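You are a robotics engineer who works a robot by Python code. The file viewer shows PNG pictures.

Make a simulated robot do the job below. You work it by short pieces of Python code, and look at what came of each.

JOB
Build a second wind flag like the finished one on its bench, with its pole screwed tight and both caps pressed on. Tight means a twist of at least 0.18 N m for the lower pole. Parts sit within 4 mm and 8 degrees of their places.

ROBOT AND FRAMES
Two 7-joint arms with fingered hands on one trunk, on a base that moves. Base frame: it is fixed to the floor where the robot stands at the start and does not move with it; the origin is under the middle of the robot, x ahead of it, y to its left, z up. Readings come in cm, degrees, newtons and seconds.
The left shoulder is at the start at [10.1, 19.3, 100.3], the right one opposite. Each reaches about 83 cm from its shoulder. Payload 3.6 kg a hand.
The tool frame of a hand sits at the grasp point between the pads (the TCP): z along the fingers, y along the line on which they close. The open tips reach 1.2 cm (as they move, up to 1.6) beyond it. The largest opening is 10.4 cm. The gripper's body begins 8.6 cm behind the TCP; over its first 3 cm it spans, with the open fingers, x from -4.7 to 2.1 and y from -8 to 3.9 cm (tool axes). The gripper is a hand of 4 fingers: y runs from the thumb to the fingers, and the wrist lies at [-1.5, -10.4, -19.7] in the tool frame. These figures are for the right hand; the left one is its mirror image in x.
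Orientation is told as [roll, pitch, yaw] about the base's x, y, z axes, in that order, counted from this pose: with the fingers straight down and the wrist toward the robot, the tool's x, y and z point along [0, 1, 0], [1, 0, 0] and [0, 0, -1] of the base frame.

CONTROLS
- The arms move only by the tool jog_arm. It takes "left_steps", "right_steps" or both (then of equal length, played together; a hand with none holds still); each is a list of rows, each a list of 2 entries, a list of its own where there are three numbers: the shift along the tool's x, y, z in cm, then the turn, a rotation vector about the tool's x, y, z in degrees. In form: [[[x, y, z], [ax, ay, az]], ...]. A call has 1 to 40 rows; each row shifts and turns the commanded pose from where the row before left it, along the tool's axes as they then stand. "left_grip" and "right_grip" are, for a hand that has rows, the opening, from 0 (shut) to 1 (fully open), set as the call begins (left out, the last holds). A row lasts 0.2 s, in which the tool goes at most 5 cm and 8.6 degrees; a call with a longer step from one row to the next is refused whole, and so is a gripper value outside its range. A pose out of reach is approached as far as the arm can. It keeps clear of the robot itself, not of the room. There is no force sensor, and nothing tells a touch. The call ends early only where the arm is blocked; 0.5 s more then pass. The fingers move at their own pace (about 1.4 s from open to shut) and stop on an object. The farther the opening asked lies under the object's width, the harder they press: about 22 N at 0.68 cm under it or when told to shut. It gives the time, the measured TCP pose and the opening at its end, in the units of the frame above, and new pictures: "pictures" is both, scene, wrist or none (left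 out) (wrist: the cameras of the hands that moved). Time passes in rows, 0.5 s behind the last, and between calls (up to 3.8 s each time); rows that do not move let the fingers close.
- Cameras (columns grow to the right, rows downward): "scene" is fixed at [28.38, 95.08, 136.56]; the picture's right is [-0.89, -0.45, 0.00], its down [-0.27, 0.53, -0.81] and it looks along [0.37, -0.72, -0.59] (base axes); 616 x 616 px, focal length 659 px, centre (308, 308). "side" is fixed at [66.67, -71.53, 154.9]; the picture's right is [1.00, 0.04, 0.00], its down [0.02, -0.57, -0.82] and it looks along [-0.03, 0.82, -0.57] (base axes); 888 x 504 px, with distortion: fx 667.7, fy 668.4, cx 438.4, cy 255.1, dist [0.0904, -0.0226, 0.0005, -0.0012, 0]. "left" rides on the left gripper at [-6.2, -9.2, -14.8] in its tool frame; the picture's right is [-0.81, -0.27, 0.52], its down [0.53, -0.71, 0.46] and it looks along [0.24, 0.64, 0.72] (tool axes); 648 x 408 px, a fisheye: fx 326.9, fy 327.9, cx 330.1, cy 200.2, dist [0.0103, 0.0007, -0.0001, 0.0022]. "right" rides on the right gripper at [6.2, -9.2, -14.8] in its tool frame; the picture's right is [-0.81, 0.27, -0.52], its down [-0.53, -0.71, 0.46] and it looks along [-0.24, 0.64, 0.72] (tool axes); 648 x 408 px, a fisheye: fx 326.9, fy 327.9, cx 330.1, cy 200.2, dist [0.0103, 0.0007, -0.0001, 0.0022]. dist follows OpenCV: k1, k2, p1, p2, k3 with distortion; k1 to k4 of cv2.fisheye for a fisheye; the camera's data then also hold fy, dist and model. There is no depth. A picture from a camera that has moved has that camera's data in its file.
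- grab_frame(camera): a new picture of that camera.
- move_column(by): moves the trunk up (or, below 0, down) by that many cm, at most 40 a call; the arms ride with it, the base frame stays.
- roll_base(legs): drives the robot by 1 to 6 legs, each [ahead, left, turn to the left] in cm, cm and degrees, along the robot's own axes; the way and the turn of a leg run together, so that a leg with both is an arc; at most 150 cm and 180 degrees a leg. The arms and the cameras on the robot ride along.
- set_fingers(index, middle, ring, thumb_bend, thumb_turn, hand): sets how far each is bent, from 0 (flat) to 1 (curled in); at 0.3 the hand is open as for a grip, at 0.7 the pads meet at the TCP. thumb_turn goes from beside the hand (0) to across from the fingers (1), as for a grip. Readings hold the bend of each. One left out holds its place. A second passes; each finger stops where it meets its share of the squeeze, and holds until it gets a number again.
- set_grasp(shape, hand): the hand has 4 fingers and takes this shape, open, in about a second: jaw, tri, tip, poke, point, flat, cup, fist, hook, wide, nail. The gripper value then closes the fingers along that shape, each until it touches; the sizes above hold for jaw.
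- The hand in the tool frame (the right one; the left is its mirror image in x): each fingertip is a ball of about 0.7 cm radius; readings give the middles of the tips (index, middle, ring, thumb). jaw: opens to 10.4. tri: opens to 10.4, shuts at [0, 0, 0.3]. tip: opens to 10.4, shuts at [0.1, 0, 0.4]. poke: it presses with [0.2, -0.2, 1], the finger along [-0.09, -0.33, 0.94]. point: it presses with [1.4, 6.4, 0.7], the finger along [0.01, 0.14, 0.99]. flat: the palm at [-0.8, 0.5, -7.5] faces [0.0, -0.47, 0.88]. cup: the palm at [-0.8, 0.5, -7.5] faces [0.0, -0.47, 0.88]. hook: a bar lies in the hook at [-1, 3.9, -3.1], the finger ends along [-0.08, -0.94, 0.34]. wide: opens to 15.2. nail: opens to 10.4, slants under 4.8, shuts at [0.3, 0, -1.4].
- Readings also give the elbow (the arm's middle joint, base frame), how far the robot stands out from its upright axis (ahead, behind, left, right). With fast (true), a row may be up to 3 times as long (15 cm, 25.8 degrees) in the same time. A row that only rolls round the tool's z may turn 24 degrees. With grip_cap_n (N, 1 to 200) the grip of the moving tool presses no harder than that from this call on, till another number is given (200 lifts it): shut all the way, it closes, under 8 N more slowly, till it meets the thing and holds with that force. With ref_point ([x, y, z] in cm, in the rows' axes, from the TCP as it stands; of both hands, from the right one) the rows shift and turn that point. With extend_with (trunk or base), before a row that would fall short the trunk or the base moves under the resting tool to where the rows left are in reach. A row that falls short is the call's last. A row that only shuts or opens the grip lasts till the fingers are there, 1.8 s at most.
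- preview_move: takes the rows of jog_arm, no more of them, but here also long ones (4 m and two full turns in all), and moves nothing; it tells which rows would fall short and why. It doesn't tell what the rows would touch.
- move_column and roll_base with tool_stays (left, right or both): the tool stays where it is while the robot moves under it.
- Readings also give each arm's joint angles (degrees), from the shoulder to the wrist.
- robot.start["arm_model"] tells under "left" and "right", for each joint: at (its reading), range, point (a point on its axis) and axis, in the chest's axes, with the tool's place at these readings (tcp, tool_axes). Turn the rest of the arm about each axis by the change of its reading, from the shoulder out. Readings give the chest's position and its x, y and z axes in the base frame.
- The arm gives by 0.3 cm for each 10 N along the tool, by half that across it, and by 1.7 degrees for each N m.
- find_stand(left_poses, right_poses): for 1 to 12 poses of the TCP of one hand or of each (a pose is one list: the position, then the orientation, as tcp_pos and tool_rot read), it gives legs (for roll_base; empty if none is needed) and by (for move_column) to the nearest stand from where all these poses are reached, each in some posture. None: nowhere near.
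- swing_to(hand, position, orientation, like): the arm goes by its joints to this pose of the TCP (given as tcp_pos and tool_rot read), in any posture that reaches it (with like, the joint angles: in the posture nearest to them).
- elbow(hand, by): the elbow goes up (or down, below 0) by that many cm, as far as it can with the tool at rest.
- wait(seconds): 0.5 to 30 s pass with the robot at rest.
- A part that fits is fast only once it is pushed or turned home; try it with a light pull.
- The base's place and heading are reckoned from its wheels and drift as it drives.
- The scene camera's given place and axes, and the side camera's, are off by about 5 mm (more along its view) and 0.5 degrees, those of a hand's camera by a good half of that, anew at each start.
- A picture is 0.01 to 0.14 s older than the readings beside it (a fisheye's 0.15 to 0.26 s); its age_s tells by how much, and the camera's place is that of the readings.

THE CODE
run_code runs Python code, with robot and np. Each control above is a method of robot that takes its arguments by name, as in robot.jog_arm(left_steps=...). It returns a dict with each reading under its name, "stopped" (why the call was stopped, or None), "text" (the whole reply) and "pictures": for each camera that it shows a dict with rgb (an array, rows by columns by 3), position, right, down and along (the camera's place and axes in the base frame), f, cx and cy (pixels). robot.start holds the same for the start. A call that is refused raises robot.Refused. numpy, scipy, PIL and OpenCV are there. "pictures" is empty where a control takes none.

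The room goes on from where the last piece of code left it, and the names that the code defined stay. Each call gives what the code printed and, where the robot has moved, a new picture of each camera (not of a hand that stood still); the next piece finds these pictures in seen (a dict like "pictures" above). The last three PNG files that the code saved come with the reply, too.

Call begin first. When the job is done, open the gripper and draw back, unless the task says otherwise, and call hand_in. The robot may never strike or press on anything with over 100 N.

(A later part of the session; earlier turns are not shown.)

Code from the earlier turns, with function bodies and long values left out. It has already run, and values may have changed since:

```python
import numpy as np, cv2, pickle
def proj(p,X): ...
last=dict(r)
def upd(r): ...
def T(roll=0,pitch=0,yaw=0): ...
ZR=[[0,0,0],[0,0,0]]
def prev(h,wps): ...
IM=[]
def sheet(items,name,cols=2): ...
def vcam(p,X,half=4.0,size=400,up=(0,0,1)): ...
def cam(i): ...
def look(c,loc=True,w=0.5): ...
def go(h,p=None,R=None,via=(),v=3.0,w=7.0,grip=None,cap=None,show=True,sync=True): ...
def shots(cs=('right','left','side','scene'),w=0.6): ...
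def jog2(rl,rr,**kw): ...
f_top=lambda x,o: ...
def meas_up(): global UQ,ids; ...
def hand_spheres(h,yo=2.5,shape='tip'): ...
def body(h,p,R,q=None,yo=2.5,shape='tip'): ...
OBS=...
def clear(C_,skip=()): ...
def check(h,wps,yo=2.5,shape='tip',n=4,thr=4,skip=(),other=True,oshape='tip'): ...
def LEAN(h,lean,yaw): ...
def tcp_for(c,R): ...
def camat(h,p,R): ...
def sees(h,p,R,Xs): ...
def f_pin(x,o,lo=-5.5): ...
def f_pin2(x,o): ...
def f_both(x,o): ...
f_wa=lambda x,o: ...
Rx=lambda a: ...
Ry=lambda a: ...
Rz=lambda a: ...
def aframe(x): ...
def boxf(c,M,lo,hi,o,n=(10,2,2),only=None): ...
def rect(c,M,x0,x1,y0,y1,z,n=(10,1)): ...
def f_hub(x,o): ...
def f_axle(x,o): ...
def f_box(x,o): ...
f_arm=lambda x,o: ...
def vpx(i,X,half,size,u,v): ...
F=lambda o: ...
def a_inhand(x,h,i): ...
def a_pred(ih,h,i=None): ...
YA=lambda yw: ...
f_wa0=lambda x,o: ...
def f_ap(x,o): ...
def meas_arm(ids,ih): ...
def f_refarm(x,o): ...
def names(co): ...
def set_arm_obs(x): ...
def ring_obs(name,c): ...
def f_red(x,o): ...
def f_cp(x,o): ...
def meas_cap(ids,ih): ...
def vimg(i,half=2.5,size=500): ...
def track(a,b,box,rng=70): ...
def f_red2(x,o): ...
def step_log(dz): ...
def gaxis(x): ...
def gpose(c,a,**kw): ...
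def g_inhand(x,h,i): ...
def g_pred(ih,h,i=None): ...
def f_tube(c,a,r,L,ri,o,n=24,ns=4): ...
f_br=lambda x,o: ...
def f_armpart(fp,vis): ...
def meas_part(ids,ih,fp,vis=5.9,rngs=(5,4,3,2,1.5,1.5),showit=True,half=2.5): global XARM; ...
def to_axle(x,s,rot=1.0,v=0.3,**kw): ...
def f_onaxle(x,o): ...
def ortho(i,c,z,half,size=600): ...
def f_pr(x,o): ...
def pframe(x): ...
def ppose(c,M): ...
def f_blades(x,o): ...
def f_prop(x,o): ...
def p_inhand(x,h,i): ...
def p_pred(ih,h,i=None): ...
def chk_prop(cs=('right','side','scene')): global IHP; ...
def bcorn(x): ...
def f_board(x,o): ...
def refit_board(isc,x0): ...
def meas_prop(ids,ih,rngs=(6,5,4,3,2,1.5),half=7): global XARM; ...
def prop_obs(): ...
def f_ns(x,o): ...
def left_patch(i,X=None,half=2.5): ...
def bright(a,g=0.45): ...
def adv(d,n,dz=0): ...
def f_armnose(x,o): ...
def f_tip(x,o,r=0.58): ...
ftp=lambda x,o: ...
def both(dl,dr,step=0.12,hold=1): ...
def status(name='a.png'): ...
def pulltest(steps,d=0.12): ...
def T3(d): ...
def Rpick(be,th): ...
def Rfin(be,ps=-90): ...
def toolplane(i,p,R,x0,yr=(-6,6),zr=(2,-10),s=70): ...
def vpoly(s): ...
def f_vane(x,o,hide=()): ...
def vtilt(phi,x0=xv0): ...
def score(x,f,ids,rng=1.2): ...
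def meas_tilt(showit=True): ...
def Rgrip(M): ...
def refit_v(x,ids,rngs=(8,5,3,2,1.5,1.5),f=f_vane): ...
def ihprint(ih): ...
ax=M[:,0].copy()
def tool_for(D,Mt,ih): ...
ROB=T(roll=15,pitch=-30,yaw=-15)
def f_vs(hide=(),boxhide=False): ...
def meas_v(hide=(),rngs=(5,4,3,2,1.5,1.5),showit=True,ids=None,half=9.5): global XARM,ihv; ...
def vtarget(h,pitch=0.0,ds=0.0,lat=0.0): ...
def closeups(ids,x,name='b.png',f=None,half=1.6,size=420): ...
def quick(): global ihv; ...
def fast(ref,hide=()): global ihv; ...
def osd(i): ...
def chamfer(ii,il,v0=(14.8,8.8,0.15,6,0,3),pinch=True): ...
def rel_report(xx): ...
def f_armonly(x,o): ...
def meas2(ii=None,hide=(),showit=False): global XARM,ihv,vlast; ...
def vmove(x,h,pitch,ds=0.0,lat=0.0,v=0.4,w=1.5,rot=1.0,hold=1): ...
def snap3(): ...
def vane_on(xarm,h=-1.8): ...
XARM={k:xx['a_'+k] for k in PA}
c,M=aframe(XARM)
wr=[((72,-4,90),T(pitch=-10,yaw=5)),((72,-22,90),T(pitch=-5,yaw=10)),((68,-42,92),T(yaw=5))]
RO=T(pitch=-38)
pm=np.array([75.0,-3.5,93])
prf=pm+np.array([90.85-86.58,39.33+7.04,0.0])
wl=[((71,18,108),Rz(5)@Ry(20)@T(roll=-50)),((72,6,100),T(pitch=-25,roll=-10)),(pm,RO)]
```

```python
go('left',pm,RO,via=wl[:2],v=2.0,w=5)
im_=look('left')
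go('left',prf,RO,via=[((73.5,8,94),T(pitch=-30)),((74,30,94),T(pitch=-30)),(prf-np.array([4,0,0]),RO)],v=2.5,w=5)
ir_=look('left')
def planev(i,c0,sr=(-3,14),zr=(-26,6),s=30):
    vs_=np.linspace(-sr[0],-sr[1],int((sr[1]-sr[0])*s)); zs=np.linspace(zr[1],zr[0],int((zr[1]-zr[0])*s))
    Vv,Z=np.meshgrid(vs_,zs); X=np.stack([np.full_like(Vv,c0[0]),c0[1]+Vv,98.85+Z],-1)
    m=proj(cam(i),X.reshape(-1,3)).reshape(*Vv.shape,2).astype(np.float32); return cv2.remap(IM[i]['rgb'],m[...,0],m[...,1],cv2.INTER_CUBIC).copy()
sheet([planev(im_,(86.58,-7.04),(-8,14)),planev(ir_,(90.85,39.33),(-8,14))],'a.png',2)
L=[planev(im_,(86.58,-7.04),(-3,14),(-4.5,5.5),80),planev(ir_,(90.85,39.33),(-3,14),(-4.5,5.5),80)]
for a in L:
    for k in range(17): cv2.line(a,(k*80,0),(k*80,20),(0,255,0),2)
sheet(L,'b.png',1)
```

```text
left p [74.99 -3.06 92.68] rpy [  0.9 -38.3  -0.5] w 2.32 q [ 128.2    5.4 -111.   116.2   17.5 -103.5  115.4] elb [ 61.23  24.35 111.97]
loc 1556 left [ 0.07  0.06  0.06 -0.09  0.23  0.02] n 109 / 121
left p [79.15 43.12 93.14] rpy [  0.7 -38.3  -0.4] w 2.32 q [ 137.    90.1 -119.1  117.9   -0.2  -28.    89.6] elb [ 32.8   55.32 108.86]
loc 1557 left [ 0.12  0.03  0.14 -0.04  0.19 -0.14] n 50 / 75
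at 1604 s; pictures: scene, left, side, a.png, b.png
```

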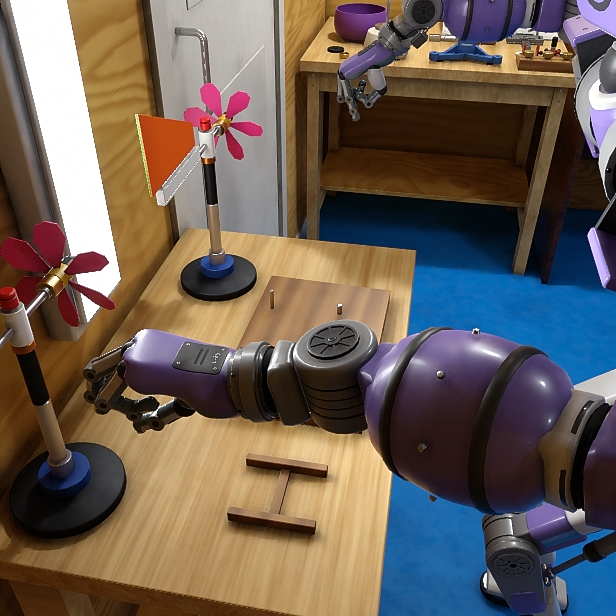

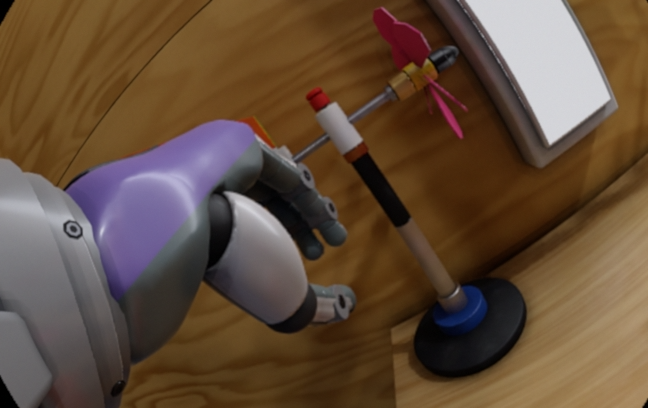

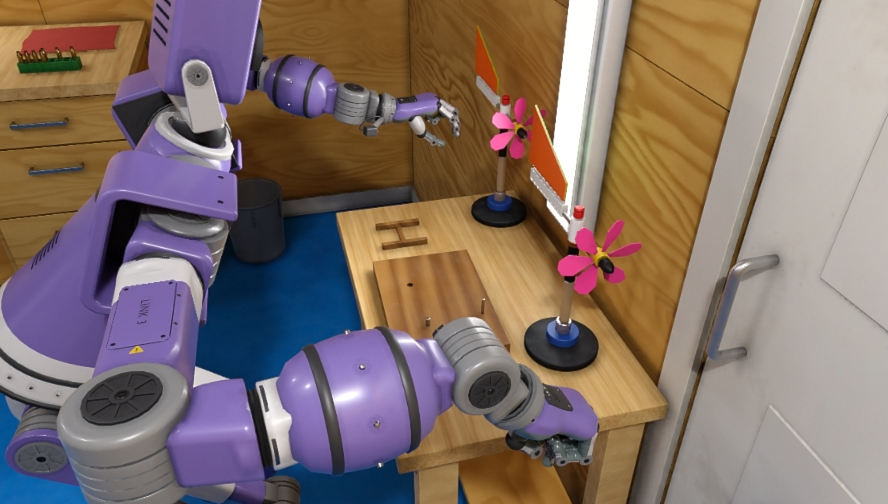

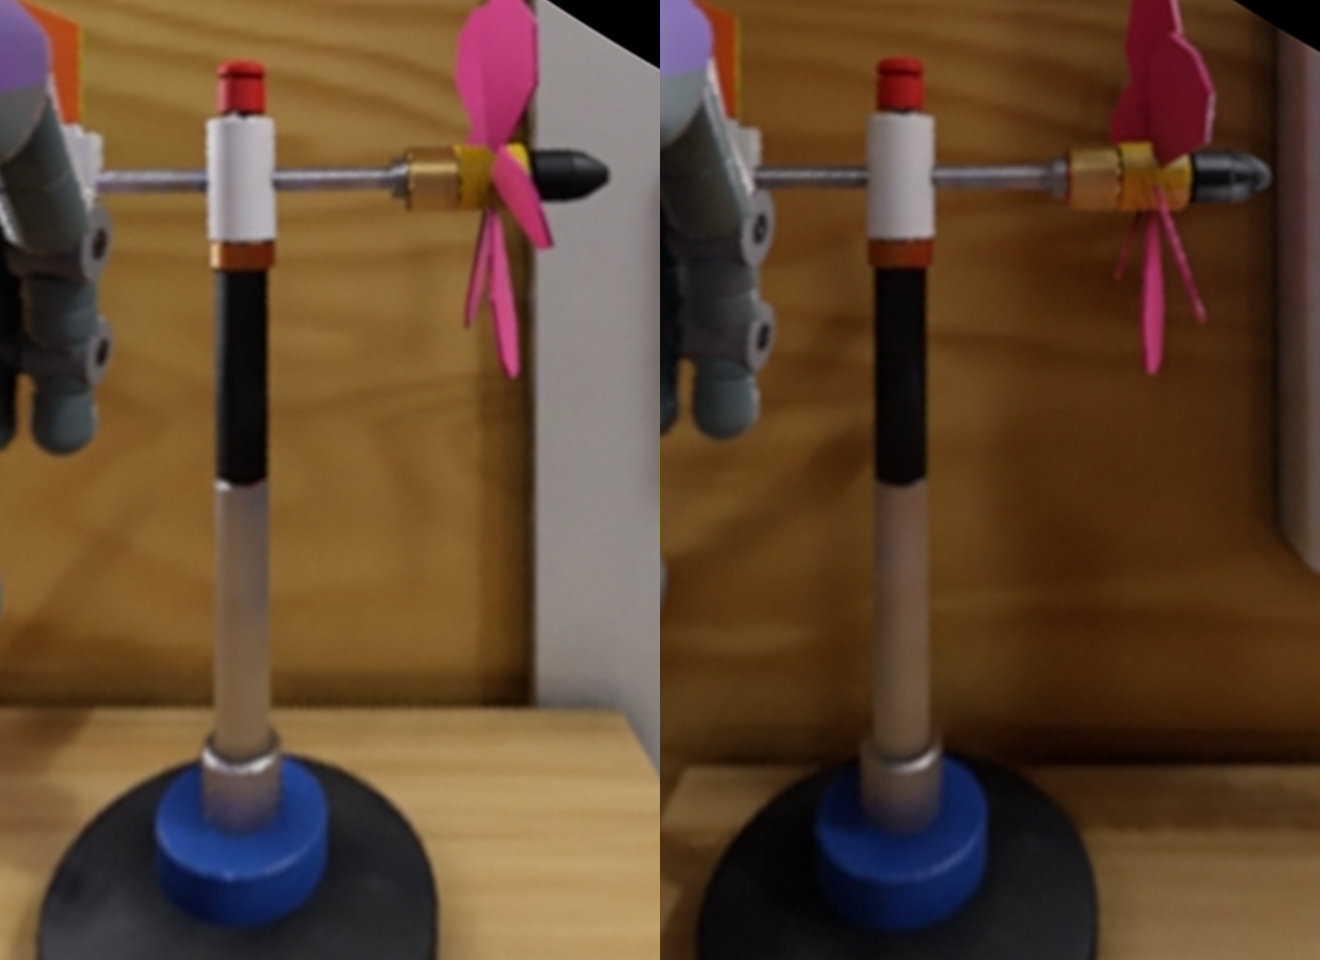

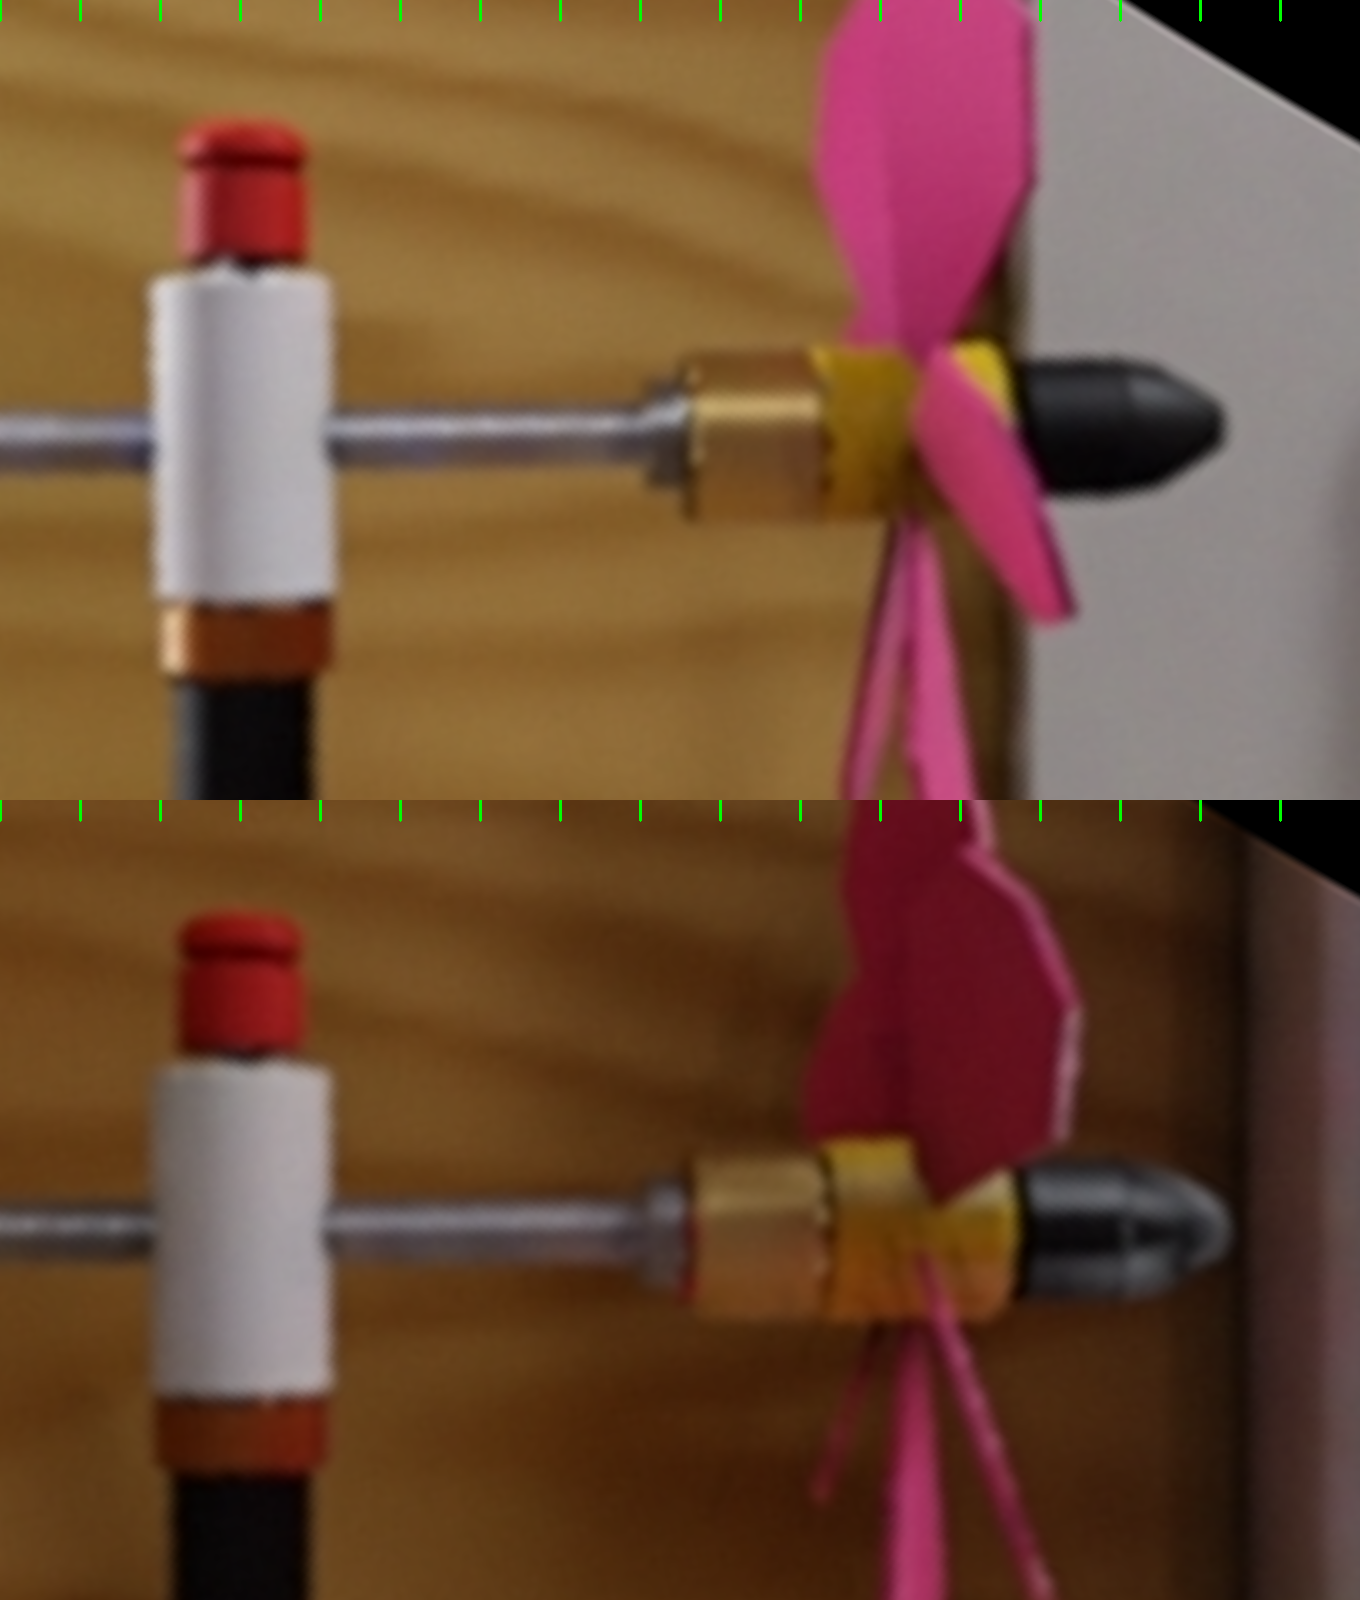

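```python
wl=[((72,44,94),T(pitch=-25)),((64,50,94),T(pitch=0,yaw=0))]
check('left',wl,yo=2.0,shape='tri',thr=7,skip=('vane',))
go('left',wl[1][0],wl[1][1],via=wl[:1],v=2.0,w=5)
go('right',(62,-47,93),T(yaw=0),v=2.0,w=5)
upd(robot.set_grasp(shape='jaw',hand='left')); upd(robot.set_grasp(shape='jaw',hand='right'))
jog2([ZR]*6,[ZR]*6,left_grip=1.0,right_grip=1.0,grip_cap_n=200)
a_=shots(('side','scene'),w=0.5); b_=shots(('side','scene'),w=5)
for i,j in zip(a_,b_):
    A=vcam(cam(i),c+np.array([0,5,2]),16,500)['rgb']; B=vcam(cam(j),c+np.array([0,5,2]),16,500)['rgb']
    print(IM[i]['cam'],'change over 5 s',np.abs(A.astype(int)-B).mean().round(2))
print(last['left_gripper_width'],last['right_gripper_width'])
# reference flag against the very first pictures
i0s=[i for i in range(12) if IM[i]['cam']=='side'][0]
sheet([vcam(cam(i0s),(90.85,40,93),22,600)['rgb'],vcam(cam(b_[0]),(90.85,40,93),22,600)['rgb'],vcam(cam(b_[0]),(86.6,-4,93),22,600)['rgb']],'a.png',3)
```

```text
[72. 44. 94.] q [ 134.  101. -105.  127.   45.  -36.   48.] err 0.02 {'refvane': (6.0, 10)}
[64. 50. 94.] q [135. 104. -92. 117.  83. -64.  15.] err 0.02 {}
left p [63.86 50.11 93.99] rpy [ 0.5 -0.2  0.3] w 2.32 q [135.3 104.6 -91.5 117.7  82.8 -64.6  14.6] elb [ 24.99  55.03 108.2 ]
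right p [ 62.27 -47.23  92.87] rpy [0.  0.  0.1] w 0.02 q [100.2 109.7 -68.8 106.   99.2 -50.6  -3.3] elb [ 22.97 -44.6  113.44]
side change over 5 s 0.75
scene change over 5 s 0.74
9.57 10.08
Traceback (most recent call last):
  File "code254", line 13, in <module>
    i0s=[i for i in range(12) if IM[i]['cam']=='side'][0]
        ~~~~~~~~~~~~~~~~~~~~~~~~~~~~~~~~~~~~~~~~~~~~~~^^^
IndexError: list index out of range
at 1618 s; pictures: scene, right, left, side
```

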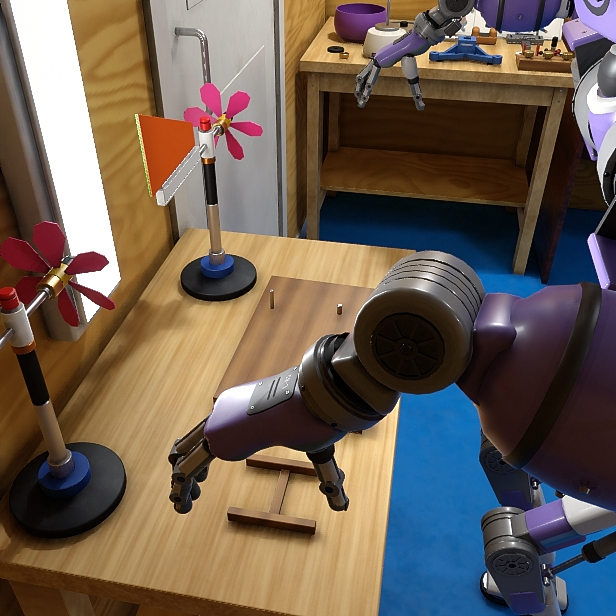

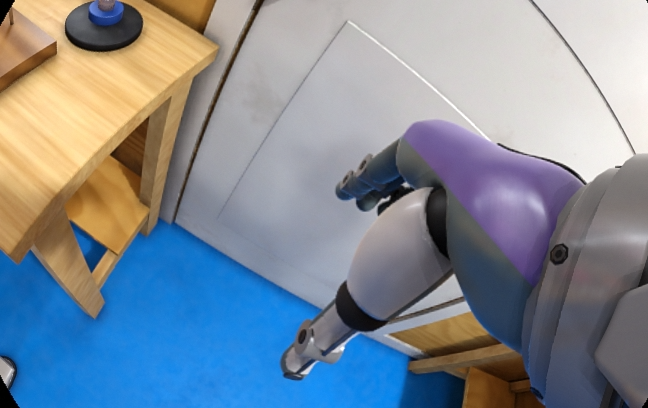

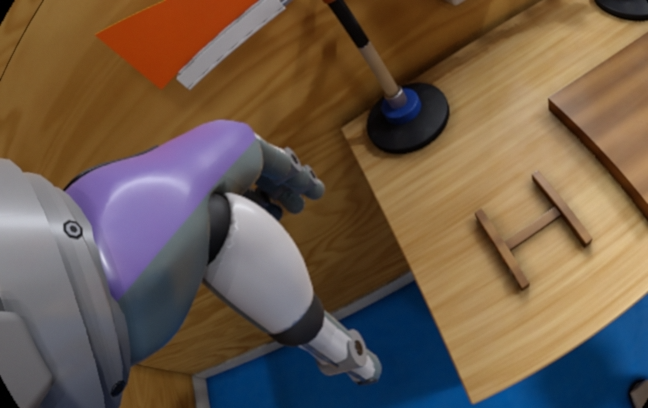

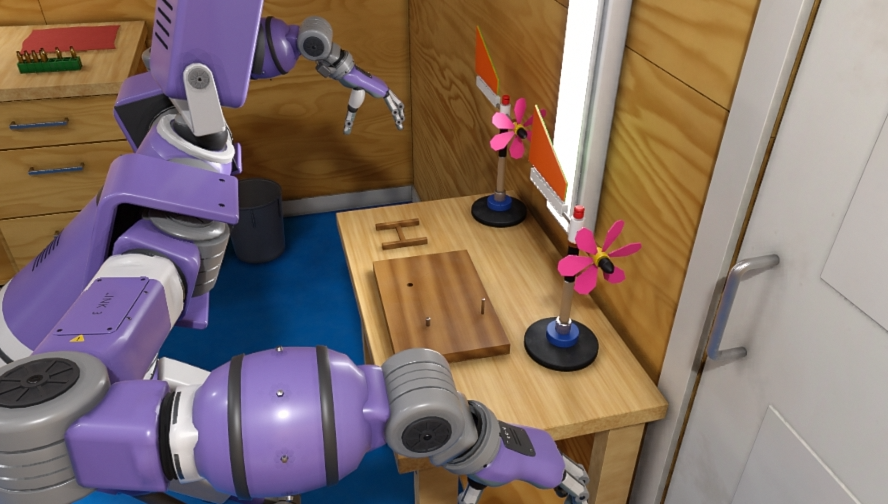

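```python
s0=robot.start['pictures']
sheet([s0['side']['rgb'],IM[b_[0]]['rgb']],'a.png',1)
sheet([s0['scene']['rgb'],IM[b_[1]]['rgb']],'b.png',2)
```

```text
at 1618 s; pictures: a.png, b.png
```

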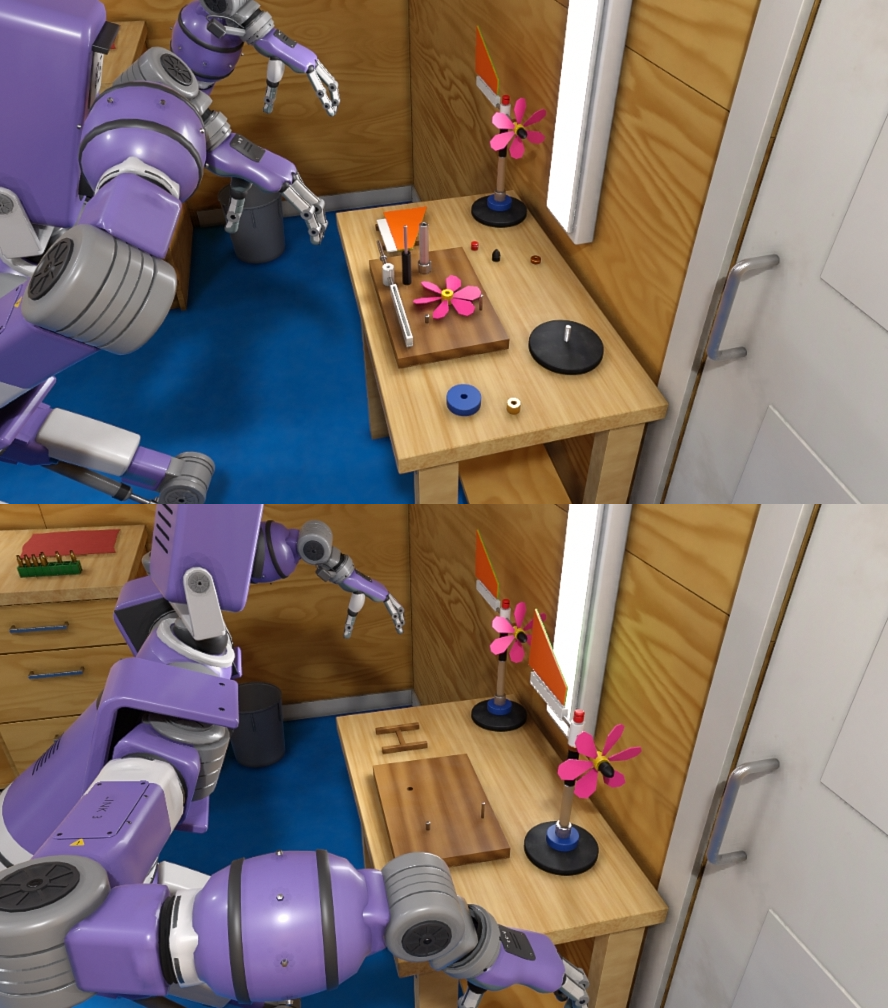

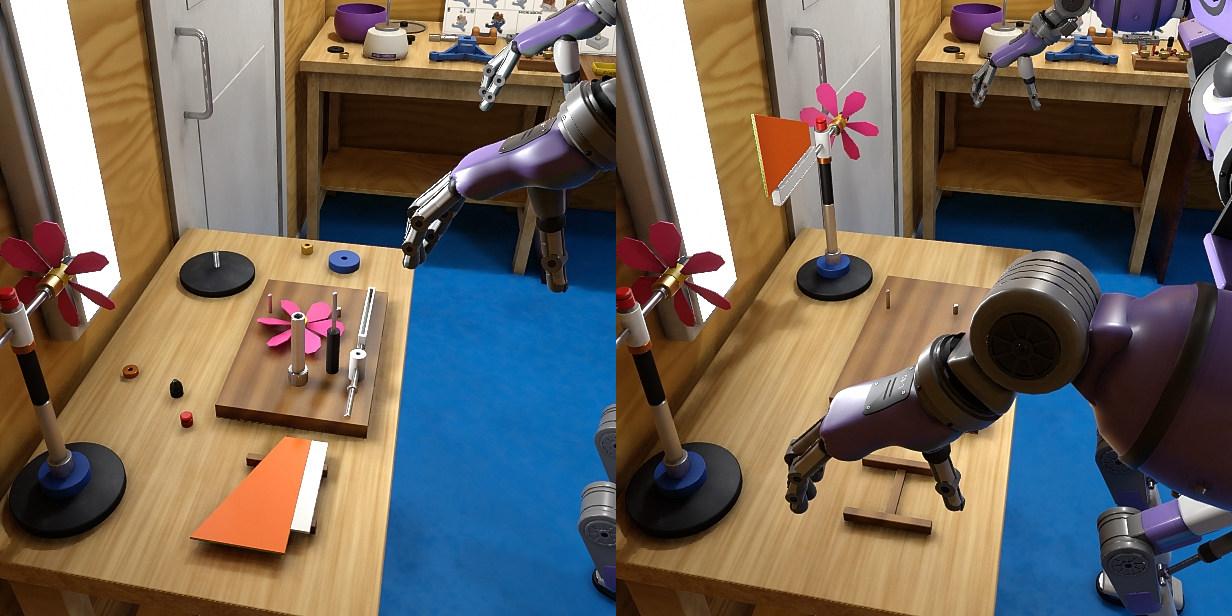

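Request:
hand_in()

```text
Handed in.
```

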